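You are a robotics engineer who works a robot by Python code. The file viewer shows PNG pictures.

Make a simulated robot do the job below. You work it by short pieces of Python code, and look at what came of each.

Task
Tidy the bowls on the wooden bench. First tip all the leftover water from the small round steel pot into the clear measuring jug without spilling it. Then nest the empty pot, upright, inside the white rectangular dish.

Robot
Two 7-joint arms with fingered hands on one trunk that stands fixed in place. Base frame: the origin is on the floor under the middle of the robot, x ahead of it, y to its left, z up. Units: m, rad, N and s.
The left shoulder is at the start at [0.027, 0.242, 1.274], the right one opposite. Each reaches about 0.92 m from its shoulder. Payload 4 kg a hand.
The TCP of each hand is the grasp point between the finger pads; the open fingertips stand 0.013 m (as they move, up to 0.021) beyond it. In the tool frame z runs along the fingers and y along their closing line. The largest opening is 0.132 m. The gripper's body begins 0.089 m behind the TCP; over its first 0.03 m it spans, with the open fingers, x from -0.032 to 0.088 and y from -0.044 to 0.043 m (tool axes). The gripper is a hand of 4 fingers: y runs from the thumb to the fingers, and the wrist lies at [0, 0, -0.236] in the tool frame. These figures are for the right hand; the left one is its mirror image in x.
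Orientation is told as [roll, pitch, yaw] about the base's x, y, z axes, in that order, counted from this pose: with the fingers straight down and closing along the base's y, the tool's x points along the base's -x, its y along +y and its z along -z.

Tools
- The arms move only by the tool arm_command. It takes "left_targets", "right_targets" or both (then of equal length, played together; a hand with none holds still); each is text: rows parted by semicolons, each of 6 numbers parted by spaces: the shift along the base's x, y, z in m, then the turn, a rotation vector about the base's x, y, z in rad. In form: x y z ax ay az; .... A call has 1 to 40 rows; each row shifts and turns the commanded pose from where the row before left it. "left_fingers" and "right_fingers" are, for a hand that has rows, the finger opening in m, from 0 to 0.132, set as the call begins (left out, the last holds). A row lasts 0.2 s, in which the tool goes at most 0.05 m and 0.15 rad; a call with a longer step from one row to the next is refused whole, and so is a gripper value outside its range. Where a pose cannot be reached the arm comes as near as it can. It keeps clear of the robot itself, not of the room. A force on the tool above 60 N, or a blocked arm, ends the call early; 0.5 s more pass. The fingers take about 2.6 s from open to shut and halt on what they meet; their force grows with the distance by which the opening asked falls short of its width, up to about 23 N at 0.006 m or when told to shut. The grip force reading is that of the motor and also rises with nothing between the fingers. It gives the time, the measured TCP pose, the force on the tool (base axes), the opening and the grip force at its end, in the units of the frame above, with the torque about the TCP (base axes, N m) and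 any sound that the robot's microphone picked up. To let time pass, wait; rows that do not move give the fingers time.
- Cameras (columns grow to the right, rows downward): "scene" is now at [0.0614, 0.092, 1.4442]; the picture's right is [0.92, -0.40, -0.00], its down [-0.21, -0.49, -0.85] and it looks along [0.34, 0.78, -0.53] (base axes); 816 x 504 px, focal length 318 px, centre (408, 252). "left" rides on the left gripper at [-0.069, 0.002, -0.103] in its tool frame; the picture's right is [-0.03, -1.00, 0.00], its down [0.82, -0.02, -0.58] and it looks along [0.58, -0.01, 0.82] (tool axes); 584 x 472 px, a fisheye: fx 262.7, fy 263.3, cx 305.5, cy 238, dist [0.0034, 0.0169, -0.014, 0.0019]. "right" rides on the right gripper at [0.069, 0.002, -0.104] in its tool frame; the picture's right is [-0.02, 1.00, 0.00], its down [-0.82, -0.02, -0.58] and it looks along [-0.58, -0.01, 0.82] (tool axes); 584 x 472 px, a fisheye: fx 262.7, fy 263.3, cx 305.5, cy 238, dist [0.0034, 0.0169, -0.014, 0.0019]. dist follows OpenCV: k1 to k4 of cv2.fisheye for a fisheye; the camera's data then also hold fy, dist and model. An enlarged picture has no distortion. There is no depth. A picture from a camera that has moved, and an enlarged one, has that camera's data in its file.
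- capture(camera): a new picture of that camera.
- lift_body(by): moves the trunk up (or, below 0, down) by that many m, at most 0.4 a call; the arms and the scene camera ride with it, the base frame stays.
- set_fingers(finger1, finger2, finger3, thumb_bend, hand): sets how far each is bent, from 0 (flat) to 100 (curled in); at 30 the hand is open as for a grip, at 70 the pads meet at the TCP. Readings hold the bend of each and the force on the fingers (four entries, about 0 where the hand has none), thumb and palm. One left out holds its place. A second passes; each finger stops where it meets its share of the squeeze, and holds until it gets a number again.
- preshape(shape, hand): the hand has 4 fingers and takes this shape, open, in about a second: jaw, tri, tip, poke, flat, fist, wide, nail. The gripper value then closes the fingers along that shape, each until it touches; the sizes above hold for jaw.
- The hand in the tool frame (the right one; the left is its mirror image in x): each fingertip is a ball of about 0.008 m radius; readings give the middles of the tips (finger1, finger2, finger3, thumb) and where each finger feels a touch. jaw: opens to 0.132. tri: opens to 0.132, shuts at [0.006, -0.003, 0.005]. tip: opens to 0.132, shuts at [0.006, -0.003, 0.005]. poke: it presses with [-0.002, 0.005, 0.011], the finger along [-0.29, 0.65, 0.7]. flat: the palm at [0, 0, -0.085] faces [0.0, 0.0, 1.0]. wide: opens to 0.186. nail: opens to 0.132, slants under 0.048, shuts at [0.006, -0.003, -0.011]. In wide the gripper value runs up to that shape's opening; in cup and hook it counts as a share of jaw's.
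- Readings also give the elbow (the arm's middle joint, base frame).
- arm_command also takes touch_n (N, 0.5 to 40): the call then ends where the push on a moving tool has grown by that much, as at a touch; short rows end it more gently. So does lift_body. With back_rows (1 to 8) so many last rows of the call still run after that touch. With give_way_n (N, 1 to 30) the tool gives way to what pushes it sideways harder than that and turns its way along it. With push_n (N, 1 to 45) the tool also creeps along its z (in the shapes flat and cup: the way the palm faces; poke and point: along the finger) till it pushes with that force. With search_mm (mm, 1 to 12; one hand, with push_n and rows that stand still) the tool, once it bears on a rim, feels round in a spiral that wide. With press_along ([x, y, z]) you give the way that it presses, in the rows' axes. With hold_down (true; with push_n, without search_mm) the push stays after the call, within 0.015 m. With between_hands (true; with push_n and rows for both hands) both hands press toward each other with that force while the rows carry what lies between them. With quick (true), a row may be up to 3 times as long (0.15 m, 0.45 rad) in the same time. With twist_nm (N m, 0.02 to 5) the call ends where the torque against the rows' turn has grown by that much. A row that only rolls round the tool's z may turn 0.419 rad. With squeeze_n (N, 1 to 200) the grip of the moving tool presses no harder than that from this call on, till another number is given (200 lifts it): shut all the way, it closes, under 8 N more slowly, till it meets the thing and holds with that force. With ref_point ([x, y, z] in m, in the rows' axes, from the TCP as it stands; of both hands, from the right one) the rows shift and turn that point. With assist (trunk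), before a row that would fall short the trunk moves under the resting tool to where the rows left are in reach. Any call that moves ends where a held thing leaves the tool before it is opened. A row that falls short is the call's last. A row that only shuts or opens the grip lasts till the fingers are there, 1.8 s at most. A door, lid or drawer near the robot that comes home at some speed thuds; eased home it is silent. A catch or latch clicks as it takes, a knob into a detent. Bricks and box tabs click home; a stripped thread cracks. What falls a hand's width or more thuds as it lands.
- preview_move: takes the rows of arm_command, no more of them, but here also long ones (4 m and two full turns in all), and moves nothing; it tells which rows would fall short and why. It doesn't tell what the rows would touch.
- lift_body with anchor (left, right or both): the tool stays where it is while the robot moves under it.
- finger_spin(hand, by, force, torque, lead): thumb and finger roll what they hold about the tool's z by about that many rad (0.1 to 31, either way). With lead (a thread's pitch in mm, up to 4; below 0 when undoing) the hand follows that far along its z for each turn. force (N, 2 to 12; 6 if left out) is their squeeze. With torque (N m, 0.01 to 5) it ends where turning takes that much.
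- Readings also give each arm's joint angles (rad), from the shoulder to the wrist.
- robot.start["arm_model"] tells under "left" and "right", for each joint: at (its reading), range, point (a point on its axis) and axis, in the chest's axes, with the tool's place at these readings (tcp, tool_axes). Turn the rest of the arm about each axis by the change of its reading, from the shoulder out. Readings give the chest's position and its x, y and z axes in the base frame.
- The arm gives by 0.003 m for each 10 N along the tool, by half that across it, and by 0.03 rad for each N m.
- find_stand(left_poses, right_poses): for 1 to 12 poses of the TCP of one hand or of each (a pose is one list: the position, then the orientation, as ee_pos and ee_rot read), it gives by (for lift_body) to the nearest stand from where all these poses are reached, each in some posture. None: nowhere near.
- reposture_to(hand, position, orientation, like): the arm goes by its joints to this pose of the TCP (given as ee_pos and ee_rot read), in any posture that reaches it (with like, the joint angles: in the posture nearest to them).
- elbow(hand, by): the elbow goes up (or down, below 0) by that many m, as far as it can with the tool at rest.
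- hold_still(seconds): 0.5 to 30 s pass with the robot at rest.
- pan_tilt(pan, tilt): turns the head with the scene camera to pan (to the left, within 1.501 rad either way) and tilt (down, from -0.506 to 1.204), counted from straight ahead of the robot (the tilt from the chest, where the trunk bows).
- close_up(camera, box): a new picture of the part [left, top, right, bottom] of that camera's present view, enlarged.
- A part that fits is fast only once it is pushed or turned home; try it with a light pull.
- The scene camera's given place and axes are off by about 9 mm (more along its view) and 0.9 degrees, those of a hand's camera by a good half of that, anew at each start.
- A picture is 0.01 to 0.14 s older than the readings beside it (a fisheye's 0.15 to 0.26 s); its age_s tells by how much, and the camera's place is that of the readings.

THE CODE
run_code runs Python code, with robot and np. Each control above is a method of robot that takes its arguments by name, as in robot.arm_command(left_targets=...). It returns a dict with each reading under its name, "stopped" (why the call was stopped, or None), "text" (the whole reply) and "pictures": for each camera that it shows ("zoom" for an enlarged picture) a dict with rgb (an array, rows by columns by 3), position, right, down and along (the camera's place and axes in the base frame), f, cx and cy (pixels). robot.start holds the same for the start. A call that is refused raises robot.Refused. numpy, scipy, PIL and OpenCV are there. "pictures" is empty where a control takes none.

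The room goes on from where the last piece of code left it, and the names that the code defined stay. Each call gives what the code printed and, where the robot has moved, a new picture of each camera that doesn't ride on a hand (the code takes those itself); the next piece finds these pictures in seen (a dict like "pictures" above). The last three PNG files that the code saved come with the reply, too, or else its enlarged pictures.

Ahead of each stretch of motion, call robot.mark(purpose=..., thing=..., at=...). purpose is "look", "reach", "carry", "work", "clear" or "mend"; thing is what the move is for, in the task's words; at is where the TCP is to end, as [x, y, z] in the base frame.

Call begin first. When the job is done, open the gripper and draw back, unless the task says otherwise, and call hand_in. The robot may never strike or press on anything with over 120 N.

Request:
begin()

```text
The code runs in /workdir/runs/start0.
time: 0.0
left_ee_pos: [0.301, 0.4115, 1.3654]
left_ee_rot: [0.0, 0.0, 0.0]
left_ft_force: [0.5, 0.4, 0.5]
left_moment: [0.01, 0.01, 0.01]
left_finger_gap: 0.1319
left_finger_force: 0.1
left_shape: jaw
left_bend: [30.0, 30.0, 30.0, 30.0]
left_finger forces: [0.0, 0.0, 0.1, 0.0, 0.1, 0.0]
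left_fingertips: [[-0.0183, 0.0738, 0.0047], [0.0177, 0.0744, 0.0057], [0.0183, -0.0739, 0.0048], [-0.0181, -0.074, 0.0048]]
left_joint angles: [0.211, 2.164, 0.382, 1.855, -0.806, 1.878, -1.1]
left_elbow: [0.0146, 0.5277, 1.4837]
right_ee_pos: [0.4688, 0.0296, 1.3308]
right_ee_rot: [0.0, 0.0, 0.0]
right_ft_force: [-0.4, 0.0, -0.2]
right_moment: [-0.02, -0.02, -0.05]
right_finger_gap: 0.1319
right_finger_force: 0.2
right_shape: jaw
right_bend: [30.0, 30.0, 30.0, 30.0]
right_finger forces: [0.1, 0.1, 0.1, 0.0, 0.0, 0.0]
right_fingertips: [[0.0175, 0.0735, 0.0048], [-0.018, 0.0737, 0.0052], [-0.0176, -0.0739, 0.0045], [0.0175, -0.0736, 0.0054]]
right_joint angles: [2.133, 0.098, -1.484, 1.197, -1.108, 1.876, 2.765]
right_elbow: [0.329, -0.2486, 1.4576]
trunk travel left (down, up): [-0.5, 0.255]
chest position: [0.0076, -0.0, 1.2729]
chest axes: [[0.9996, 0.0, -0.0283], [0.0, 1.0, -0.0001], [0.0283, 0.0001, 0.9996]]
head pan, tilt: [1.157, 0.56]
at 0 s; pictures: scene
```

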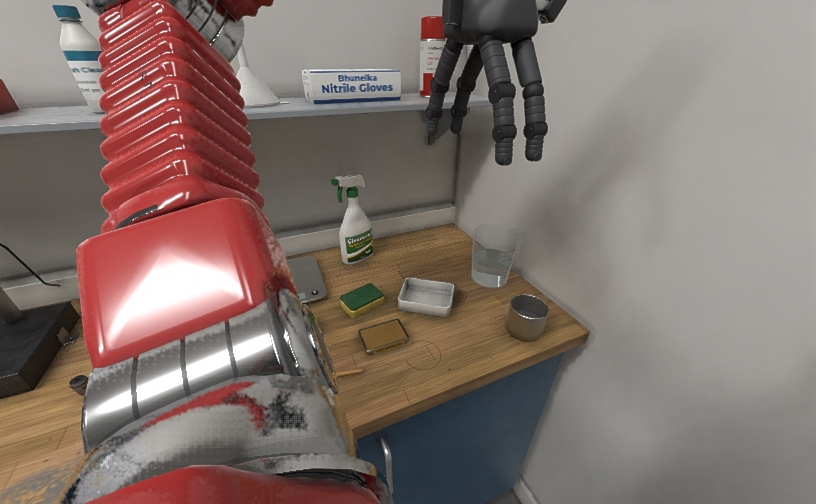

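```python
import numpy as np
from PIL import Image
print(robot.start.keys())
p=robot.start['pictures']['scene']
print({k:v for k,v in p.items() if k!='rgb'})
print(robot.start['arm_model'])
r=robot.close_up(camera='scene',box=[380,200,600,360])
z=r['pictures']['zoom']; print({k:v for k,v in z.items() if k!='rgb'}, z['rgb'].shape)
Image.fromarray(z['rgb']).save('z0.png')
for c in ['left','right']:
    r=robot.capture(camera=c); q=r['pictures'][c]
    print({k:v for k,v in q.items() if k!='rgb'})
    Image.fromarray(q['rgb']).save(c+'0.png')
```

```text
dict_keys(['stopped', 'text', 'time', 'left_ee_pos', 'left_ee_rot', 'left_ft_force', 'left_moment', 'left_finger_gap', 'left_finger_force', 'left_shape', 'left_bend', 'left_finger forces', 'left_fingertips', 'left_joint angles', 'left_elbow', 'right_ee_pos', 'right_ee_rot', 'right_ft_force', 'right_moment', 'right_finger_gap', 'right_finger_force', 'right_shape', 'right_bend', 'right_finger forces', 'right_fingertips', 'right_joint angles', 'right_elbow', 'trunk travel left (down, up)', 'chest position', 'chest axes', 'head pan, tilt', 'pictures', 'arm_model'])
{'position': array([0.0614, 0.092 , 1.4442]), 'right': array([ 9.157e-01, -4.018e-01, -6.000e-04]), 'down': array([-0.2139, -0.4863, -0.8472]), 'along': array([ 0.3401,  0.7759, -0.5313]), 'f': 317.8, 'cx': 408.0, 'cy': 252.0, 'age_s': 0.014}
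{'left': {'at': [0.21188, 2.16368, 0.38275, 1.85494, -0.80582, 1.8771, -1.09973], 'range': [[-1.15192, 2.96706], [-0.40143, 2.56563], [-2.56563, 2.56563], [0.03491, 2.51327], [-2.86234, 2.86234], [-2.00713, 2.00713], [-3.00197, 3.00197]], 'point': [[0.0191, 0.1703, 0.0015], [0.0191, 0.2423, 0.0015], [0.0066, 0.3303, 0.0594], [0.0034, 0.5291, 0.21], [0.095, 0.5067, 0.2645], [0.2816, 0.4106, 0.3367], [0.2831, 0.4106, 0.2818]], 'axis': [[0.0, -1.0, -0.0001], [0.9775, 0.0, 0.211], [0.1179, -0.8293, -0.5462], [0.5274, 0.5184, -0.6731], [-0.8407, 0.4328, -0.3254], [0.4537, 0.891, 0.0129], [-0.0283, -0.0001, 0.9996]], 'slides': [False, False, False, False, False, False, False], 'tcp': [0.2883, 0.4106, 0.1005], 'tool_axes': [[-0.9996, 0.0002, -0.0283], [0.0002, 1.0, 0.0001], [0.0283, 0.0001, -0.9996]]}, 'right': {'at': [2.13279, 0.09739, -1.48336, 1.19642, -1.10776, 1.87693, 2.76547], 'range': [[-1.15192, 2.96706], [-0.40143, 2.56563], [-2.56563, 2.56563], [0.03491, 2.51327], [-2.86234, 2.86234], [-2.00713, 2.00713], [-3.00197, 3.00197]], 'point': [[0.0191, -0.1705, 0.0015], [0.0191, -0.2425, 0.0015], [0.1084, -0.2528, 0.0578], [0.3179, -0.2463, 0.1931], [0.3773, -0.1676, 0.2394], [0.4529, 0.0293, 0.3084], [0.4545, 0.0293, 0.2534]], 'axis': [[0.0, -1.0, -0.0001], [0.5334, 0.0, -0.8459], [0.8418, -0.0973, 0.5309], [-0.5386, -0.087, 0.8381], [0.3407, 0.8872, 0.3111], [-0.93, 0.3665, -0.0266], [0.0285, -0.0002, -0.9996]], 'slides': [False, False, False, False, False, False, False], 'tcp': [0.4596, 0.0293, 0.0722], 'tool_axes': [[-0.9996, -0.0009, -0.0285], [-0.0009, 1.0, -0.0003], [0.0285, -0.0002, -0.9996]]}}
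{'position': array([0.0614, 0.092 , 1.4442]), 'right': array([ 9.157e-01, -4.018e-01, -6.000e-04]), 'down': array([-0.2139, -0.4863, -0.8472]), 'along': array([ 0.3401,  0.7759, -0.5313]), 'f': 1001.2, 'cx': 149.7, 'cy': 163.8, 'age_s': 0.014} (504, 816, 3)
{'position': array([0.3682, 0.4127, 1.4666]), 'right': array([ 2.470e-02, -9.997e-01,  3.000e-04]), 'down': array([-0.8169, -0.02  ,  0.5765]), 'along': array([-0.5763, -0.0145, -0.8171]), 'f': 262.7, 'cx': 305.5, 'cy': 238.0, 'fy': 263.3, 'dist': array([ 0.0034,  0.0169, -0.014 ,  0.0019]), 'model': 'fisheye', 'age_s': 0.241}
{'position': array([0.4008, 0.0322, 1.4335]), 'right': array([ 0.0246,  0.9997, -0.0011]), 'down': array([ 0.8162, -0.0195,  0.5774]), 'along': array([ 0.5772, -0.015 , -0.8165]), 'f': 262.7, 'cx': 305.5, 'cy': 238.0, 'fy': 263.3, 'dist': array([ 0.0034,  0.0169, -0.014 ,  0.0019]), 'model': 'fisheye', 'age_s': 0.202}
at 0 s; pictures: z0.png, left0.png, right0.png
```

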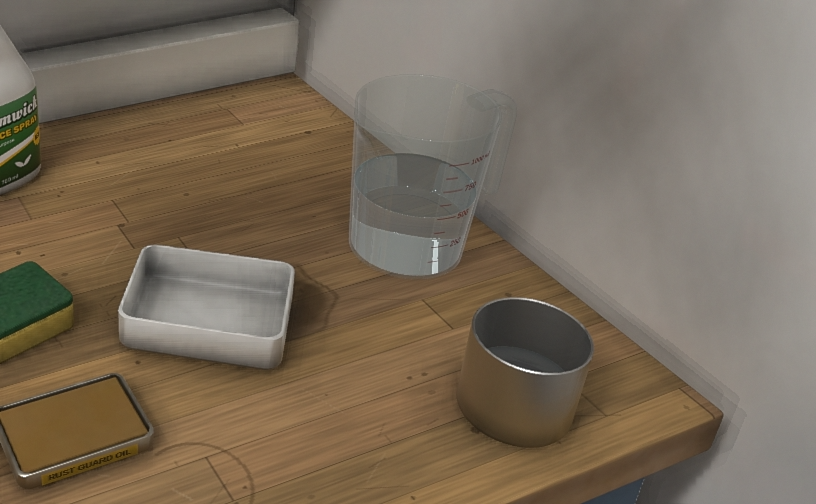

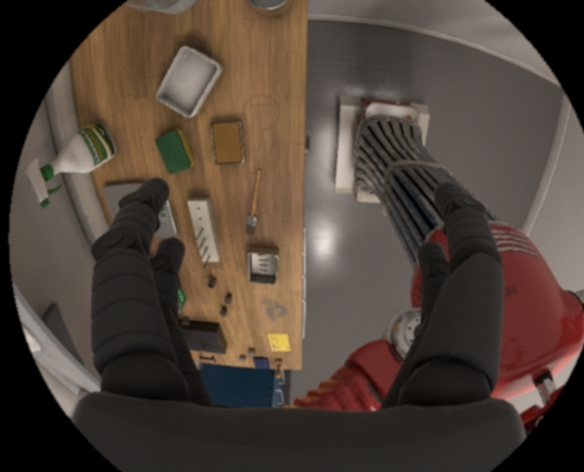

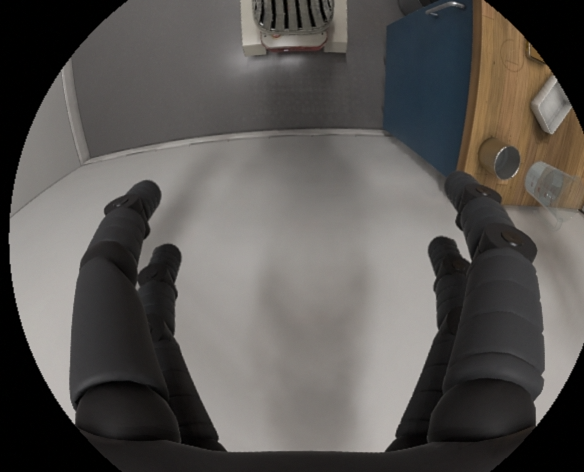

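```python
import cv2, pickle
PICS={}
def cu(cam,box,name):
    r=robot.close_up(camera=cam,box=box); z=r['pictures']['zoom']; PICS[name]=z
    Image.fromarray(z['rgb']).save(name+'.png')
    print(name,{k:v for k,v in z.items() if k!='rgb'}, z['rgb'].shape)
    return z
PICS['z0']=z
cu('right',[450,60,584,240],'r1')
cu('left',[120,0,330,150],'l1')
cu('scene',[485,275,575,350],'s1')
```

```text
r1 {'position': array([0.4008, 0.0322, 1.4335]), 'right': array([ 0.0246,  0.9997, -0.0011]), 'down': array([ 0.8162, -0.0195,  0.5774]), 'along': array([ 0.5772, -0.015 , -0.8165]), 'f': 270.8, 'cx': 3.2, 'cy': 580.5, 'age_s': 0.202} (584, 584, 3)
l1 {'position': array([0.3682, 0.4127, 1.4666]), 'right': array([ 2.470e-02, -9.997e-01,  3.000e-04]), 'down': array([-0.8169, -0.02  ,  0.5765]), 'along': array([-0.5763, -0.0145, -0.8171]), 'f': 256.8, 'cx': 550.5, 'cy': 550.5, 'age_s': 0.241} (584, 584, 3)
s1 {'position': array([0.0614, 0.092 , 1.4442]), 'right': array([ 9.157e-01, -4.018e-01, -6.000e-04]), 'down': array([-0.2139, -0.4863, -0.8472]), 'along': array([ 0.3401,  0.7759, -0.5313]), 'f': 2135.9, 'cx': -411.8, 'cy': -154.6, 'age_s': 0.014} (504, 816, 3)
at 0 s; pictures: r1.png, l1.png, s1.png
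```

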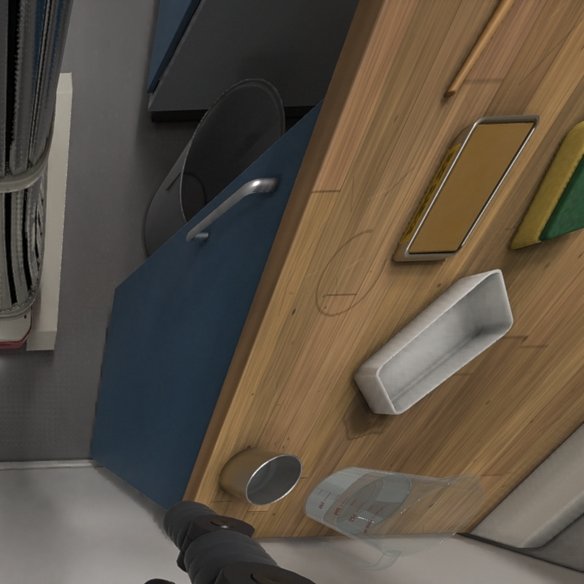

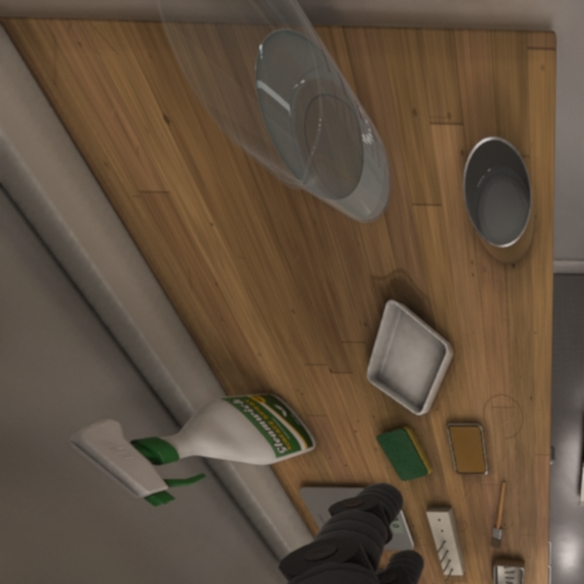

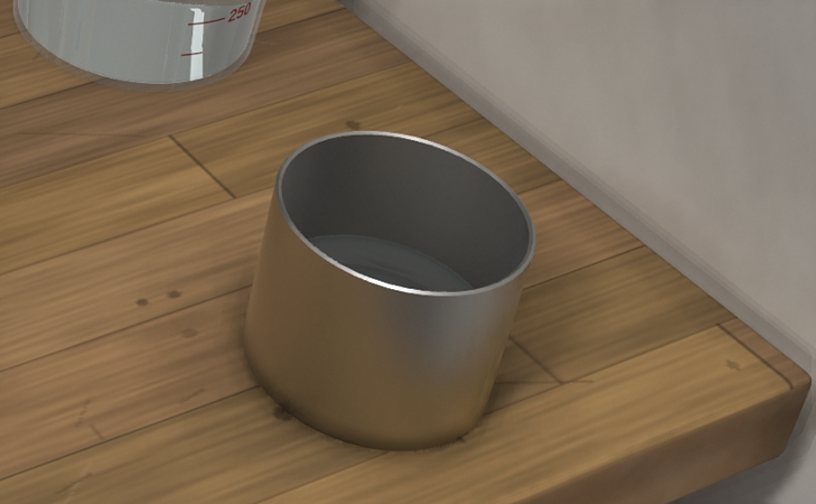

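```python
cu('scene',[450,215,550,295],'s2')
cu('scene',[385,265,470,325],'s3')
cu('left',[240,0,310,30],'l2')
```

```text
s2 {'position': array([0.0614, 0.092 , 1.4442]), 'right': array([ 9.157e-01, -4.018e-01, -6.000e-04]), 'down': array([-0.2139, -0.4863, -0.8472]), 'along': array([ 0.3401,  0.7759, -0.5313]), 'f': 2002.4, 'cx': -171.6, 'cy': 233.1, 'age_s': 0.014} (504, 816, 3)
s3 {'position': array([0.0614, 0.092 , 1.4442]), 'right': array([ 9.157e-01, -4.018e-01, -6.000e-04]), 'down': array([-0.2139, -0.4863, -0.8472]), 'along': array([ 0.3401,  0.7759, -0.5313]), 'f': 2669.9, 'cx': 244.2, 'cy': -109.2, 'age_s': 0.014} (504, 816, 3)
l2 {'position': array([0.3682, 0.4127, 1.4666]), 'right': array([ 2.470e-02, -9.997e-01,  3.000e-04]), 'down': array([-0.8169, -0.02  ,  0.5765]), 'along': array([-0.5763, -0.0145, -0.8171]), 'f': 1534.0, 'cx': 547.6, 'cy': 2051.7, 'age_s': 0.241} (584, 584, 3)
at 0 s; pictures: s2.png, s3.png, l2.png
```

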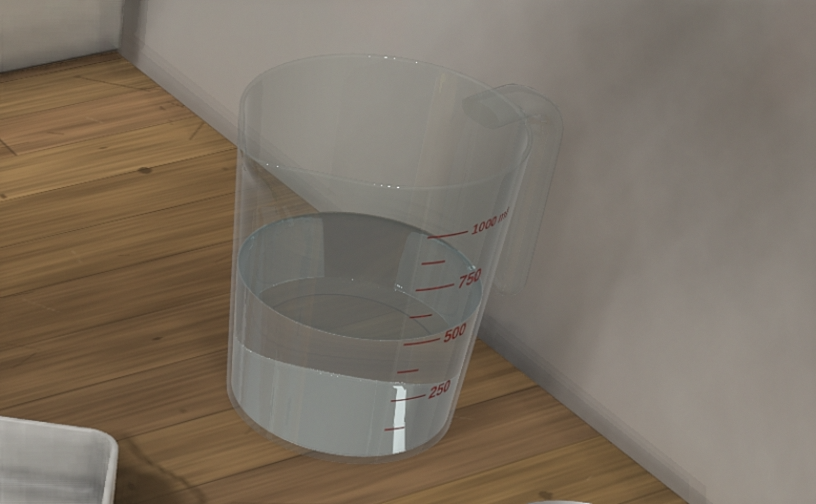

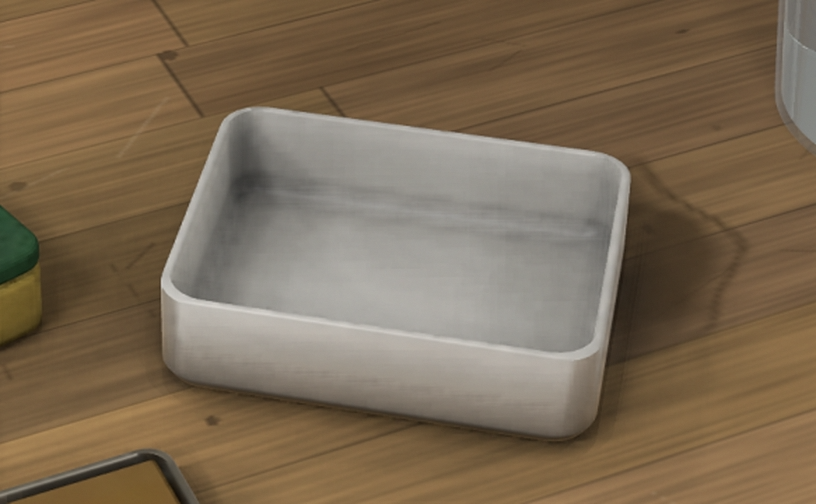

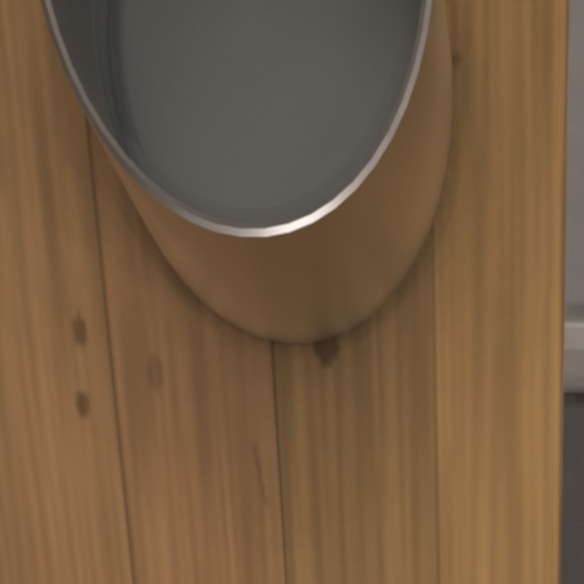

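```python
cu('left',[150,40,230,120],'l3')
cu('right',[470,130,530,190],'r2')
cu('right',[520,150,584,225],'r3')
```

```text
l3 {'position': array([0.3682, 0.4127, 1.4666]), 'right': array([ 2.470e-02, -9.997e-01,  3.000e-04]), 'down': array([-0.8169, -0.02  ,  0.5765]), 'along': array([-0.5763, -0.0145, -0.8171]), 'f': 968.5, 'cx': 863.9, 'cy': 1063.0, 'age_s': 0.241} (584, 584, 3)
r2 {'position': array([0.4008, 0.0322, 1.4335]), 'right': array([ 0.0246,  0.9997, -0.0011]), 'down': array([ 0.8162, -0.0195,  0.5774]), 'along': array([ 0.5772, -0.015 , -0.8165]), 'f': 1153.9, 'cx': -842.4, 'cy': 756.6, 'age_s': 0.202} (584, 584, 3)
r3 {'position': array([0.4008, 0.0322, 1.4335]), 'right': array([ 0.0246,  0.9997, -0.0011]), 'down': array([ 0.8162, -0.0195,  0.5774]), 'along': array([ 0.5772, -0.015 , -0.8165]), 'f': 702.5, 'cx': -741.4, 'cy': 523.2, 'age_s': 0.202} (584, 584, 3)
at 0 s; pictures: l3.png, r2.png, r3.png
```

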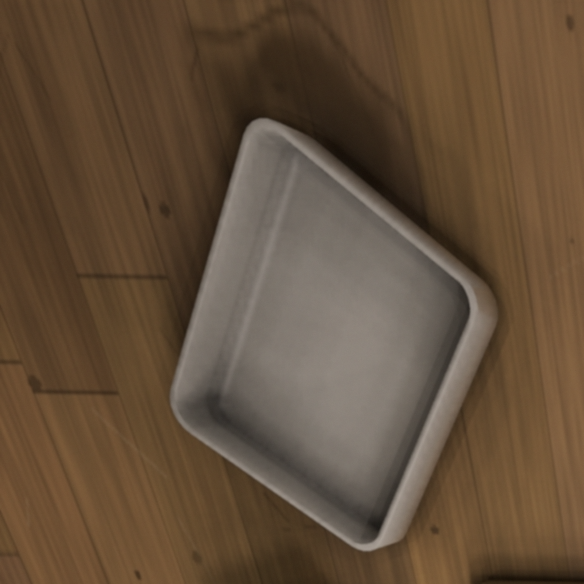

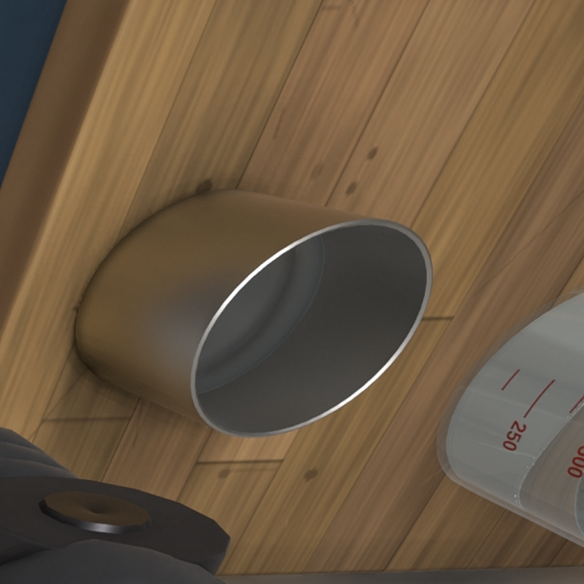

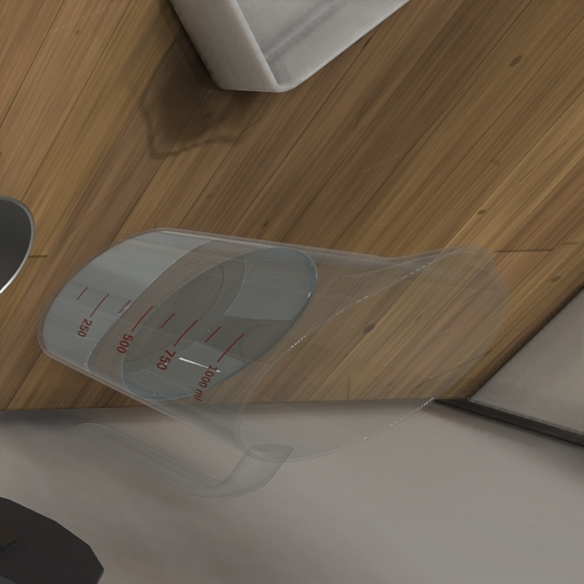

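```python
from scipy.optimize import least_squares
from scipy.spatial.transform import Rotation as Rot
def ray(p,u,v):
    if p.get('model')=='fisheye':
        K=np.array([[p['f'],0,p['cx']],[0,p['fy'],p['cy']],[0,0,1]])
        x,y=cv2.fisheye.undistortPoints(np.array([[[u,v]]],float),K,np.array(p['dist']))[0,0]
    else:
        x=(u-p['cx'])/p['f']; y=(v-p['cy'])/p['f']
    d=np.array(p['along'])+x*np.array(p['right'])+y*np.array(p['down'])
    return np.array(p['position']),d/np.linalg.norm(d)
def tri(obs):
    A=np.zeros((3,3));b=np.zeros(3);rs=[]
    for n,u,v in obs:
        o,d=ray(PICS[n],u,v);M=np.eye(3)-np.outer(d,d);A+=M;b+=M@o;rs.append((o,M))
    X=np.linalg.solve(A,b)
    return X,[round(float(np.linalg.norm(M@(X-o))),4) for o,M in rs]
def onz(n,u,v,z):
    o,d=ray(PICS[n],u,v);return o+d*(z-o[2])/d[2]
M=[[('s1',174,294),('l2',79,329),('r2',351,188)],
[('s1',142,301),('l2',82,404),('r2',372,153)],
[('s1',190,333),('l2',155,371),('r2',316,171)],
[('s1',283,412),('l2',326,351),('r2',205,186)],
[('s1',353,124),('r2',310,473)],
[('s3',212,421),('l3',435,530)],
[('s3',168,56),('l3',34,383)],
[('s3',17,186),('l3',196,557)],
[('s2',145,170),('l1',166,119),('r3',370,328)],
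[('s1',719,325),('l1',528,48)],
[('s1',235,198),('l1',440,206)],
[('s1',170,135),('l1',413,205),('r2',451,318)],
]
for m in M: print(tri(m))
```

```text
(array([0.49900524, 0.54014218, 0.88322178]), [0.0044, 0.0033, 0.0043])
(array([0.48547906, 0.54135762, 0.88349689]), [0.0043, 0.0033, 0.0041])
(array([0.49191695, 0.5212912 , 0.88337315]), [0.0044, 0.0033, 0.0043])
(array([0.49643022, 0.47587488, 0.88502382]), [0.0042, 0.0031, 0.004])
(array([0.63218658, 0.60113504, 0.87541192]), [0.0041, 0.0041])
(array([0.29473614, 0.64251313, 0.87856167]), [0.0028, 0.0028])
(array([0.35549948, 0.82878922, 0.87480347]), [0.0017, 0.0017])
(array([0.27886454, 0.77572343, 0.877222  ]), [0.0022, 0.0022])
(array([0.61816533, 0.91404946, 0.87841357]), [0.0043, 0.0017, 0.0054])
(array([0.67593811, 0.44842783, 0.87561041]), [0.0025, 0.0025])
(array([0.55674908, 0.57846783, 0.8741177 ]), [0.0014, 0.0014])
(array([0.55381028, 0.61604859, 0.88330855]), [0.0045, 0.0029, 0.005])
at 0 s; pictures: none, as the robot has not moved
```

```python
import copy
camof=lambda n:'s' if n[0] in 'sz' else n[0]
def adj(p,x):
    q=dict(p);R=Rot.from_rotvec(x[3:6]).as_matrix()
    q['position']=np.array(p['position'])+x[:3]
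    for k in('right','down','along'):q[k]=R@np.array(p[k])
    return q
def proj(p,X):
    X=np.atleast_2d(X)-np.array(p['position'])
    c=np.stack([X@np.array(p['right']),X@np.array(p['down']),X@np.array(p['along'])],1)
    if p.get('model')=='fisheye':
        r=np.hypot(c[:,0],c[:,1]);th=np.arctan2(r,c[:,2]);k=p['dist']
        td=th*(1+k[0]*th**2+k[1]*th**4+k[2]*th**6+k[3]*th**8)
        return np.stack([p['cx']+p['f']*td*c[:,0]/r,p['cy']+p['fy']*td*c[:,1]/r],1)
    return np.stack([p['cx']+p['f']*c[:,0]/c[:,2],p['cy']+p['f']*c[:,1]/c[:,2]],1)
X0=np.array([tri(m)[0] for m in M])
def res(x):
    C={'s':x[0:6],'l':x[6:12],'r':x[12:18]};zb=x[18];P=x[19:].reshape(-1,2)
    r=[]
    for c,sp,sr in(('s',.006,.009),('l',.003,.005),('r',.003,.005)):
        r+=list(C[c][:3]/sp)+list(C[c][3:]/sr)
    for m,xy in zip(M,P):
        for n,u,v in m:
            r+=list((proj(adj(PICS[n],C[camof(n)]),[xy[0],xy[1],zb])[0]-[u,v])/1.5)
    return np.array(r)
s=least_squares(res,np.r_[np.zeros(18),.88,X0[:,:2].ravel()],loss='soft_l1')
np.set_printoptions(precision=4,suppress=True,linewidth=150)
print(s.x[:18].reshape(3,6),s.x[18]);print(s.x[19:].reshape(-1,2));print(res(s.x)[18:].round(1))
cov=np.linalg.inv(s.jac.T@s.jac);print(np.sqrt(np.diag(cov))[18:23])
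CA={'s':s.x[0:6],'l':s.x[6:12],'r':s.x[12:18]};ZB=s.x[18]
AP={n:adj(p,CA[camof(n)]) for n,p in PICS.items()}
def onz(n,u,v,z):
    o,d=ray(AP[n],u,v);return o+d*(z-o[2])/d[2]
def fitcirc(obs,x0):
    def f(x):
        return [np.linalg.norm(onz(n,u,v,x[2])[:2]-x[:2])-x[3] for n,u,v in obs]
    s=least_squares(f,x0);return s.x,np.array(f(s.x)).round(4)
pot=[('s1',277,185),('s1',300,146),('s1',365,130),('s1',450,146),('s1',520,200),('s1',536,243),('s1',500,285),('s1',440,296),('s1',370,284),('s1',300,237),
('r2',191,385),('r2',240,437),('r2',330,413),('r2',400,353),('r2',434,275),('r2',380,219),('r2',290,245),('r2',220,307),
('l2',250,238),('l2',160,201),('l2',82,100),('l2',350,193),('l2',410,100),('l2',433,10),('l1',495,137),('l1',464,185),('l1',531,205)]
print(fitcirc(pot,[.53,.49,.95,.045]))
jug=[('s2',238,120),('s2',260,78),('s2',360,54),('s2',440,66),('s2',500,95),('s2',531,140),('s2',480,181),('s2',390,188),('s2',310,177),
('r3',238,420),('r3',295,345),('r3',350,304),('r3',400,421),('r3',300,459),('r3',480,345),('r3',509,295)]
print(fitcirc(jug,[.6,.68,1.03,.06]))
```

```text
[[ 0.0046 -0.0005 -0.003   0.0069 -0.0072  0.0001]
 [-0.0011  0.0007  0.0012  0.0008  0.0012 -0.0037]
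 [ 0.0001 -0.0005 -0.0005 -0.0001  0.0011  0.0021]] 0.8922548014593954
[[0.4978 0.5365]
 [0.4845 0.5378]
 [0.4908 0.5179]
 [0.4954 0.4736]
 [0.625  0.5884]
 [0.2971 0.6374]
 [0.3566 0.8171]
 [0.2819 0.7672]
 [0.6136 0.9004]
 [0.6682 0.445 ]
 [0.5518 0.5706]
 [0.5523 0.6118]]
[ 0.3 -0.3  0.   0.3  0.1  0.3  0.2  0.3 -0.   0.   0.4  0.2  0.2 -0.4  0.1  0.2  0.   0.2 -0.9  1.1 -0.3 -0.3 -0.5 -0.1  0.  -0.4 -0.2 -0.3  0.2
  0.2 -0.4  0.3  0.  -0.5  0.3  0.   0.1  0.1 -0.1  0.1 -0.3  0.2  0.3 -0.6  0.1  0.  -0.1 -0.1  0.5 -0.  -0.2 -0.1  1.2 -0.5  0.3  0.1 -0.5 -0.8
  0.1 -0.6]
[0.007  0.0036 0.0051 0.0036 0.0051]
(array([0.5371, 0.4814, 0.9641, 0.0414]), array([-0.0004, -0.0005, -0.0007,  0.0003, -0.0007,  0.0003,  0.0003,  0.001 ,  0.002 ,  0.0003, -0.001 ,  0.0007,  0.001 ,  0.0011,  0.0012,
        0.0004, -0.0005, -0.0009, -0.0002, -0.0004, -0.0008, -0.0006, -0.0001,  0.0003, -0.0001, -0.0011, -0.0006]))
(array([0.5841, 0.6848, 1.0381, 0.0602]), array([ 0.0009, -0.0028,  0.0003,  0.0014,  0.0004,  0.0013,  0.0003,  0.0003,  0.0049, -0.0028, -0.0036, -0.0004,  0.0017,  0.0005, -0.0038,
        0.0015]))
at 0 s; pictures: none, as the robot has not moved
```

```python
def rrect_sd(P,cx,cy,yaw,a,b,r):
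    c,s_=np.cos(yaw),np.sin(yaw);d=P[:2]-[cx,cy];q=np.abs([c*d[0]+s_*d[1],-s_*d[0]+c*d[1]])-[a-r,b-r]
    return np.linalg.norm(np.maximum(q,0))+min(max(q),0)-r
dish=[('s3',300,111),('s3',450,131),('s3',580,149),('s3',622,160),('s3',628,205),('s3',615,280),('s3',600,346),('s3',560,360),('s3',400,336),('s3',250,314),('s3',185,303),('s3',163,278),('s3',190,200),('s3',218,130),('s3',245,107),
('l3',262,118),('l3',244,135),('l3',207,265),('l3',175,385),('l3',176,420),('l3',260,482),('l3',345,541),('l3',372,550),('l3',425,430),('l3',474,320),('l3',465,280),('l3',370,205),('l3',290,136)]
def f(x): return [rrect_sd(onz(n,u,v,x[0]),*x[1:]) for n,u,v in dish]
s2=least_squares(f,[.93,.39,.69,-.6,.065,.05,.012]);print(s2.x,np.round(f(s2.x),4))
DISH=s2.x
inner=[('s3',300,116),('s3',450,136),('s3',580,154),('s3',620,205),('s3',607,280),('s3',560,353),('s3',400,329),('s3',250,307),('s3',198,200),('s3',175,270)]
print([round(rrect_sd(onz(n,u,v,DISH[0]),*DISH[1:]),4) for n,u,v in inner])
print('bench end',onz('s1',808,372,ZB),onz('s1',340,2,ZB),onz('s2',120,55,ZB),onz('l1',555,33,ZB),onz('l1',10,20,ZB),onz('l1',552,400,ZB))
PICS['s0']=robot.start['pictures']['scene'];AP['s0']=adj(PICS['s0'],CA['s'])
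print('spray',onz('s0',357,256,ZB),'sponge',onz('s0',362,298,ZB+.03),'tin',onz('s0',384,335,ZB+.015))
z=cu('scene',[380,60,560,240],'s4');AP['s4']=adj(z,CA['s'])
z=cu('left',[0,150,200,400],'l4');AP['l4']=adj(z,CA['l'])
z=cu('scene',[440,180,700,504],'s5');AP['s5']=adj(z,CA['s'])
```

```text
[ 0.927   0.3696  0.6595 -0.6288  0.0655  0.0501  0.0107] [ 0.0006  0.0005  0.      0.0004  0.0011  0.0007 -0.0002  0.0007  0.0005  0.0005 -0.0001 -0.0003  0.0005  0.      0.      0.     -0.0002 -0.0002
 -0.001   0.     -0.0001 -0.0001 -0.0002 -0.0012 -0.0001 -0.0002 -0.0014 -0.0005]
[np.float64(-0.0021), np.float64(-0.0022), np.float64(-0.0026), np.float64(-0.0013), np.float64(-0.0016), np.float64(-0.0022), np.float64(-0.0025), np.float64(-0.0026), np.float64(-0.0019), np.float64(-0.0029)]
bench end [0.6779 0.4154 0.8923] [0.677  0.6575 0.8923] [0.6744 1.029  0.8923] [0.6775 0.4151 0.8923] [0.6723 1.0234 0.8923] [0.3178 0.4097 0.8923]
spray [0.2654 0.9517 0.8923] sponge [0.2113 0.7073 0.9223] tin [0.2237 0.5812 0.9073]
s4 {'position': array([0.0614, 0.092 , 1.4442]), 'right': array([ 0.9157, -0.4018, -0.0006]), 'down': array([-0.2139, -0.4863, -0.8472]), 'along': array([ 0.3401,  0.7759, -0.5313]), 'f': 890.0, 'cx': 234.4, 'cy': 537.6, 'age_s': 0.014} (504, 816, 3)
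l4 {'position': array([0.3682, 0.4127, 1.4666]), 'right': array([ 0.0247, -0.9997,  0.0003]), 'down': array([-0.8169, -0.02  ,  0.5765]), 'along': array([-0.5763, -0.0145, -0.8171]), 'f': 136.2, 'cx': 291.8, 'cy': 291.8, 'age_s': 0.241} (584, 584, 3)
s5 {'position': array([0.0614, 0.092 , 1.4442]), 'right': array([ 0.9157, -0.4018, -0.0006]), 'down': array([-0.2139, -0.4863, -0.8472]), 'along': array([ 0.3401,  0.7759, -0.5313]), 'f': 494.4, 'cx': 181.3, 'cy': 112.0, 'age_s': 0.014} (504, 816, 3)
at 0 s; pictures: s4.png, l4.png, s5.png
```

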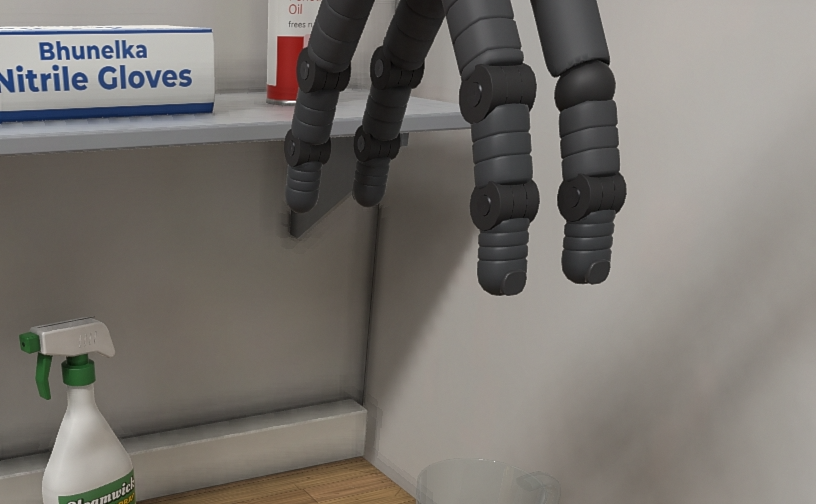

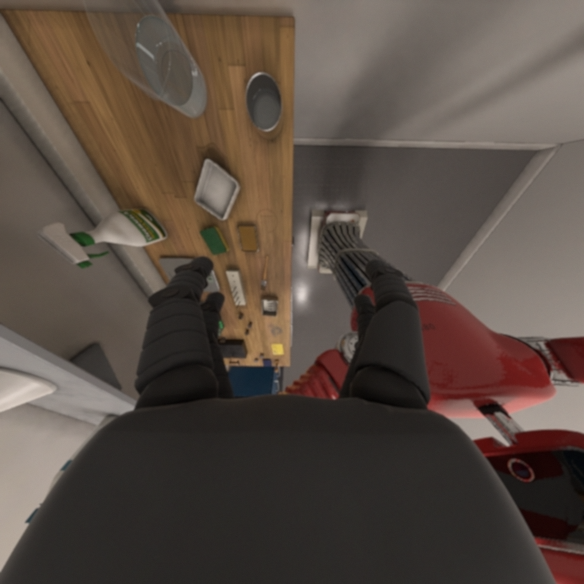

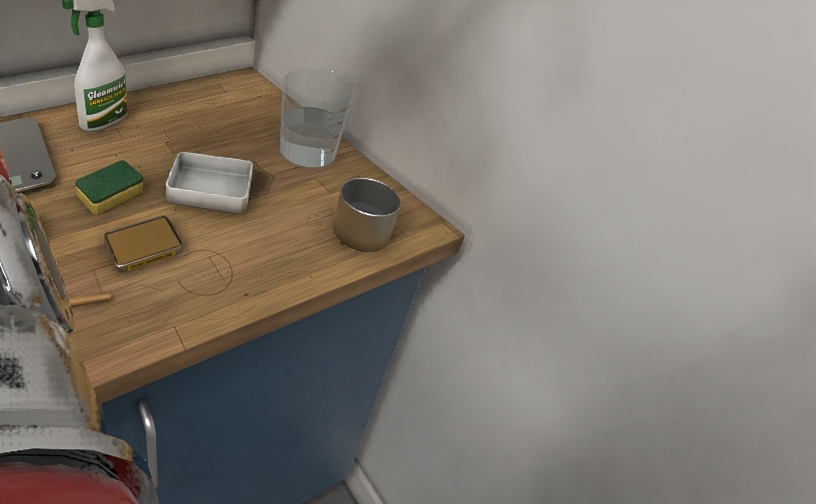

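```python
def onx(n,u,v,x):
    o,d=ray(AP[n],u,v);return o+d*(x-o[0])/d[0]
def ony(n,u,v,y):
    o,d=ray(AP[n],u,v);return o+d*(y-o[1])/d[1]
print('shelf',onx('s0',488,104,.68),'corner',onx('s4',372,300,.685), ony('s4',240,92,1.06))
# water level
POT=np.array([.5371,.4814]);PR=.0414;PZ=.9641
for n,u,v in [('s1',350,235),('s1',420,251),('s1',470,283),('r2',326,255),('r2',290,330),('r2',220,388),('l2',105,60),('l2',130,150)]:
    o,d=ray(AP[n],u,v);a=d[:2]@d[:2];b=2*d[:2]@(o[:2]-POT);c=(o[:2]-POT)@(o[:2]-POT)-(PR-.0015)**2
    t=(-b+np.sqrt(max(b*b-4*a*c,0)))/2/a;print(n,(o+t*d)[2]-ZB)
AM=robot.start['arm_model']['left']
CP=np.array(robot.start['chest position']);CX=np.array(robot.start['chest axes']).T
print(CP+CX@np.array(AM['tcp']), CP+CX.T@np.array(AM['tcp']))
```

```text
shelf [0.68  0.917 1.326] corner [0.685  1.0594 1.103 ] [0.4977 1.06   1.349 ]
s1 0.02391878867021413
s1 0.024549786996223455
s1 0.024975310778427184
r2 0.025368944908168767
r2 0.02417543734214711
r2 0.027516311981862107
l2 0.011173260929494777
l2 -0.007545643769408916
[0.2986 0.4106 1.3652] [0.2929 0.4106 1.3816]
at 0 s; pictures: none, as the robot has not moved
```

```python
R0=np.diag([-1.,1,-1]);D=np.deg2rad
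Rz=lambda a:Rot.from_euler('z',a,degrees=True).as_matrix()
Ry=lambda a:Rot.from_euler('y',a,degrees=True).as_matrix()
ALPHA,BETA=50,35
JUG=np.array([.5841,.6848]);JR=.0605;JZ=1.038;PH=PZ-ZB
def Rgrasp(h):return Rz(h)@Ry(-(90-ALPHA))@R0
RT=Rgrasp(BETA)                      # tool in pot frame (x = pour direction, origin rim centre)
TT=np.array([0,0,-.021])-.012*RT[:,2]
def tool_from_pot(c,Rp):return c+Rp@TT,Rp@RT
def upright(xy,zrim,h):return tool_from_pot(np.r_[xy,zrim],Rz(h-BETA))
def pourpot(th,ph,back,up):
    Rp=Rz(ph)@Ry(th);p=Rz(ph)[:,0];lip=np.r_[JUG,JZ+up]-back*p
    return lip-Rp@[PR,0,0],Rp
def meas(r):return np.array(r['left_ee_pos']),Rot.from_euler('xyz',r['left_ee_rot']).as_matrix()@R0
def rows(cur,poses):
    out=[];p,R=cur
    for q,S in poses:
        out.append(' '.join('%.5f'%v for v in np.r_[q-p,Rot.from_matrix(S@R.T).as_rotvec()]));p,R=q,S
    return '; '.join(out)
HS=[]
for sx in(-.018,.018):
    for sy in(-1,1):
        ch=np.array([[sx,sy*.048,.012,.009],[sx,sy*.058,-.012,.013],[sx,sy*.057,-.043,.014],[sx,sy*.033,-.09,.014]])
        for a,b in zip(ch[:-1],ch[1:]):HS+=[a+(b-a)*t for t in np.linspace(0,1,4)]
for x in np.linspace(-.083,.027,6):
    for y in(-.039,0,.039):
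        for z_ in(-.094,-.12):HS.append([x,y,z_,.005])
HS+=[[0,0,-.17,.055],[0,0,-.236,.06]];HS=np.array(HS)
an=np.linspace(0,2*np.pi,48,endpoint=False)
PS=np.array([[PR*np.cos(a),PR*np.sin(a),-z_] for a in an for z_ in np.linspace(0,PH,13)])
def djug(P):
    r=np.linalg.norm(P[:,:2]-JUG,axis=1);return np.hypot(r-JR,np.maximum(P[:,2]-JZ,0))
def clear(c,Rp):
    t,R=tool_from_pot(c,Rp);H=t+HS[:,:3]@R.T;P=c+PS@Rp.T;w=t-.236*R[:,2]
    return 'pot-jug %.3f hand-jug %.3f wall %.3f wrist'%(djug(P).min(),(djug(H)-HS[:,3]).min(),(.68-H[:,0]-HS[:,3]).min()),w.round(3),round(np.linalg.norm(w-[.027,.242,1.274]),3)
KEY=[(0,-15,.045,.098),(15,-25,.038,.088),(30,-35,.032,.07),(45,-45,.027,.048),(60,-53,.024,.036),(75,-61,.021,.029),(90,-68,.018,.026),(105,-73,.015,.026),(113,-75,.013,.028)]
for k in KEY:print(k,clear(*pourpot(*k)))
cur=meas(robot.start)
g=upright(POT,PZ,20);pre=(g[0]-.09*g[1][:,2],g[1])
path=[pre,g,upright(POT,PZ+.1,20),upright([.53,.58],PZ+.17,20)]+[tool_from_pot(*pourpot(*k)) for k in KEY]+[tool_from_pot(*pourpot(*k)) for k in KEY[::-2]]+[upright(DISH[1:3],PZ+.08,54),upright(DISH[1:3],PZ+.003,54)]
print(robot.preview_move(left_targets=rows(cur,path))['text'])
```

```text
(0, -15, 0.045, 0.098) ('pot-jug 0.026 hand-jug 0.061 wall 0.141 wrist', array([0.351, 0.653, 1.305]), np.float64(0.524))
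(15, -25, 0.038, 0.088) ('pot-jug 0.019 hand-jug 0.059 wall 0.133 wrist', array([0.4  , 0.67 , 1.334]), np.float64(0.571))
(30, -35, 0.032, 0.07) ('pot-jug 0.011 hand-jug 0.050 wall 0.102 wrist', array([0.453, 0.665, 1.34 ]), np.float64(0.604))
(45, -45, 0.027, 0.048) ('pot-jug 0.010 hand-jug 0.036 wall 0.066 wrist', array([0.499, 0.641, 1.327]), np.float64(0.62))
(60, -53, 0.024, 0.036) ('pot-jug 0.013 hand-jug 0.028 wall 0.043 wrist', array([0.533, 0.601, 1.307]), np.float64(0.621))
(75, -61, 0.021, 0.029) ('pot-jug 0.018 hand-jug 0.024 wall 0.031 wrist', array([0.551, 0.555, 1.277]), np.float64(0.611))
(90, -68, 0.018, 0.026) ('pot-jug 0.026 hand-jug 0.024 wall 0.028 wrist', array([0.556, 0.511, 1.236]), np.float64(0.594))
(105, -73, 0.015, 0.026) ('pot-jug 0.037 hand-jug 0.022 wall 0.030 wrist', array([0.553, 0.474, 1.186]), np.float64(0.581))
(113, -75, 0.013, 0.028) ('pot-jug 0.044 hand-jug 0.022 wall 0.031 wrist', array([0.55 , 0.459, 1.158]), np.float64(0.578))
every row is in reach
left fingertips at the last pose, as now bent (base frame): [[0.313, 0.71, 0.963], [0.297, 0.688, 0.939], [0.417, 0.601, 0.939], [0.433, 0.623, 0.963]]
at 0 s; pictures: scene
```

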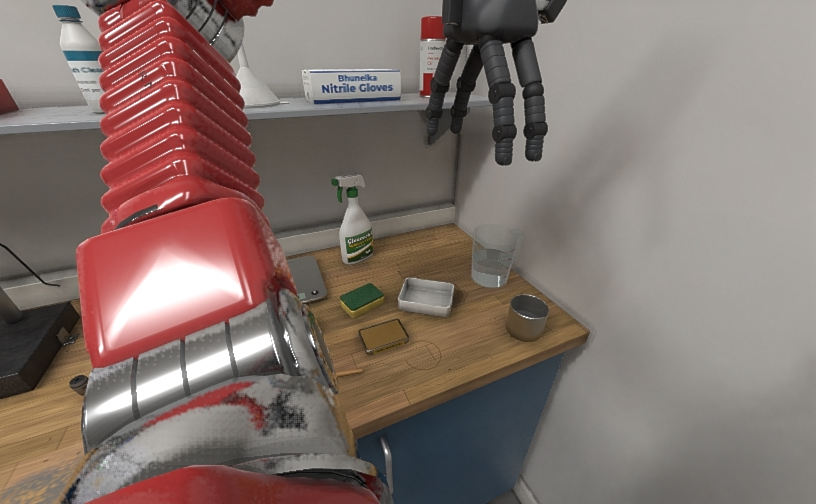

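```python
from scipy.interpolate import CubicSpline, PchipInterpolator
from scipy.spatial.transform import RotationSpline, Slerp
def smooth(cur,way,dl=.04,da=.11,ease=2,nmin=2):
    P=np.array([cur[0]]+[w[0] for w in way]);R=Rot.from_matrix([cur[1]]+[w[1] for w in way])
    seg=np.maximum(np.linalg.norm(np.diff(P,axis=0),axis=1)/dl,(R[1:]*R[:-1].inv()).magnitude()/da)
    t=np.r_[0,np.cumsum(np.maximum(seg,1e-3))]
    fp=PchipInterpolator(t,P);rv=(R*R[0].inv()).as_rotvec();fr=PchipInterpolator(t,rv)
    n=max(int(np.ceil(t[-1]))+ease,nmin)
    while True:
        w=np.array([min(1,(i+1)/(ease+1),(n-i)/(ease+1)) for i in range(n)]);u=np.cumsum(w)/w.sum()*t[-1]
        out=[(fp(x),(Rot.from_rotvec(fr(x))*R[0]).as_matrix()) for x in u]
        al=[cur]+out
        if all(np.linalg.norm(b[0]-a[0])<min(.049,dl*1.2) and Rot.from_matrix(b[1]@a[1].T).magnitude()<min(.147,da*1.2) for a,b in zip(al[:-1],al[1:])):return out
        n+=1
def show(r):
    print(r['stopped'],{k:r[k] for k in r if k.startswith('left_') and k not in('left_shape',)},r['time'],r['chest position'])
    for l in r['text'].split('\n'):
        if any(w in l.lower() for w in('sound','heard','short','stop','touch')):print('  >',l)
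def snap(cam,name):
    q=robot.capture(camera=cam)['pictures'][cam];PICS[name]=q;Image.fromarray(q['rgb']).save(name+'.png');return q
g=upright(POT,PZ,20);pre=(g[0]-.14*g[1][:,2],g[1])
mid=(np.array([.375,.425,1.17]),(Rot.from_rotvec(Rot.from_matrix(g[1]@R0.T).as_rotvec()*.8)).as_matrix()@R0)
ps=smooth(cur,[mid,pre]);print(len(ps),g[0],pre[0])
robot.mark(purpose='reach',thing='small round steel pot',at=g[0].tolist())
r=robot.arm_command(left_targets=rows(cur,ps),left_fingers=.125);show(r);CMD=ps[-1]
print(meas(r)[0]-CMD[0],Rot.from_matrix(meas(r)[1]@CMD[1].T).as_rotvec())
q=snap('left','lA');print({k:v for k,v in q.items() if k!='rgb'})
```

```text
11 [0.5299 0.4788 0.9523] [0.4453 0.448  1.0595]
None {'left_ee_pos': [0.4421, 0.4483, 1.0585], 'left_ee_rot': [-0.004, -0.698, 0.35], 'left_ft_force': [0.3, 1.0, -0.3], 'left_moment': [0.02, 0.0, 0.04], 'left_finger_gap': 0.1237, 'left_finger_force': 0.1, 'left_bend': [32.0, 32.0, 32.0, 33.0], 'left_finger forces': [0.0, 0.0, 0.0, 0.0, 0.0, 0.1], 'left_fingertips': [[-0.0184, 0.0702, 0.0042], [0.0176, 0.0702, 0.0055], [0.0183, -0.0705, 0.0055], [-0.0178, -0.0708, 0.0055]], 'left_joint angles': [0.476, 1.649, -0.606, 2.37, -2.314, 1.154, -0.255], 'left_elbow': [0.0449, 0.5954, 1.2933]} 3.4 [0.0082, -0.0006, 1.2746]
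[-0.0032  0.0003 -0.001 ] [-0.0029 -0.0009 -0.0016]
{'position': array([0.4298, 0.4445, 1.1825]), 'right': array([ 0.3601, -0.9327,  0.019 ]), 'down': array([-0.9293, -0.3604, -0.0808]), 'along': array([ 0.0822,  0.0114, -0.9966]), 'f': 262.7, 'cx': 305.5, 'cy': 238.0, 'fy': 263.3, 'dist': array([ 0.0034,  0.0169, -0.014 ,  0.0019]), 'model': 'fisheye', 'age_s': 0.254}
at 3 s; pictures: scene, lA.png
```

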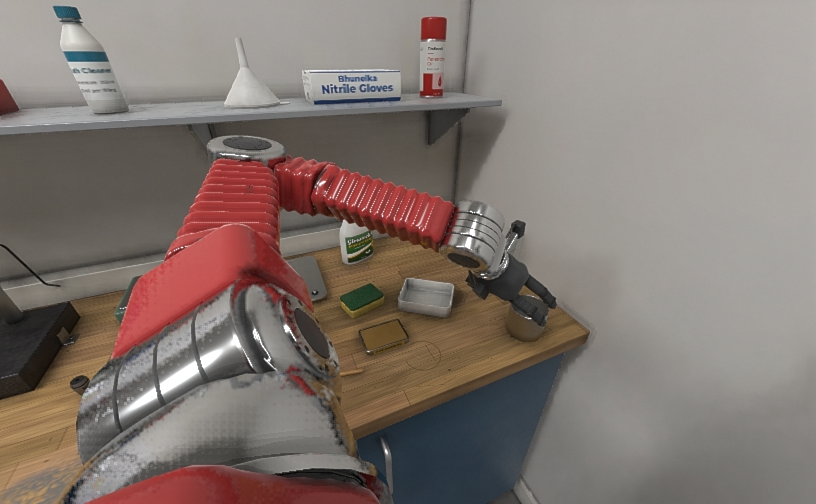

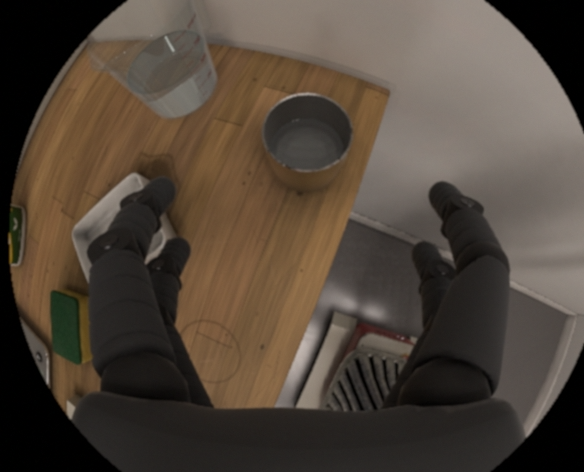

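```python
RA=r
cu('left',[230,75,370,215],'lA1');cu('left',[70,0,240,130],'lA2');cu('left',[60,150,260,390],'lA3')
```

```text
lA1 {'position': array([0.4298, 0.4445, 1.1825]), 'right': array([ 0.3601, -0.9327,  0.019 ]), 'down': array([-0.9293, -0.3604, -0.0808]), 'along': array([ 0.0822,  0.0114, -0.9966]), 'f': 904.3, 'cx': 315.4, 'cy': 663.0, 'age_s': 0.254} (584, 584, 3)
lA2 {'position': array([0.4298, 0.4445, 1.1825]), 'right': array([ 0.3601, -0.9327,  0.019 ]), 'down': array([-0.9293, -0.3604, -0.0808]), 'along': array([ 0.0822,  0.0114, -0.9966]), 'f': 311.6, 'cx': 668.0, 'cy': 668.0, 'age_s': 0.254} (584, 584, 3)
lA3 {'position': array([0.4298, 0.4445, 1.1825]), 'right': array([ 0.3601, -0.9327,  0.019 ]), 'down': array([-0.9293, -0.3604, -0.0808]), 'along': array([ 0.0822,  0.0114, -0.9966]), 'f': 385.9, 'cx': 640.0, 'cy': 195.5, 'age_s': 0.254} (584, 584, 3)
at 3 s; pictures: lA1.png, lA2.png, lA3.png
```

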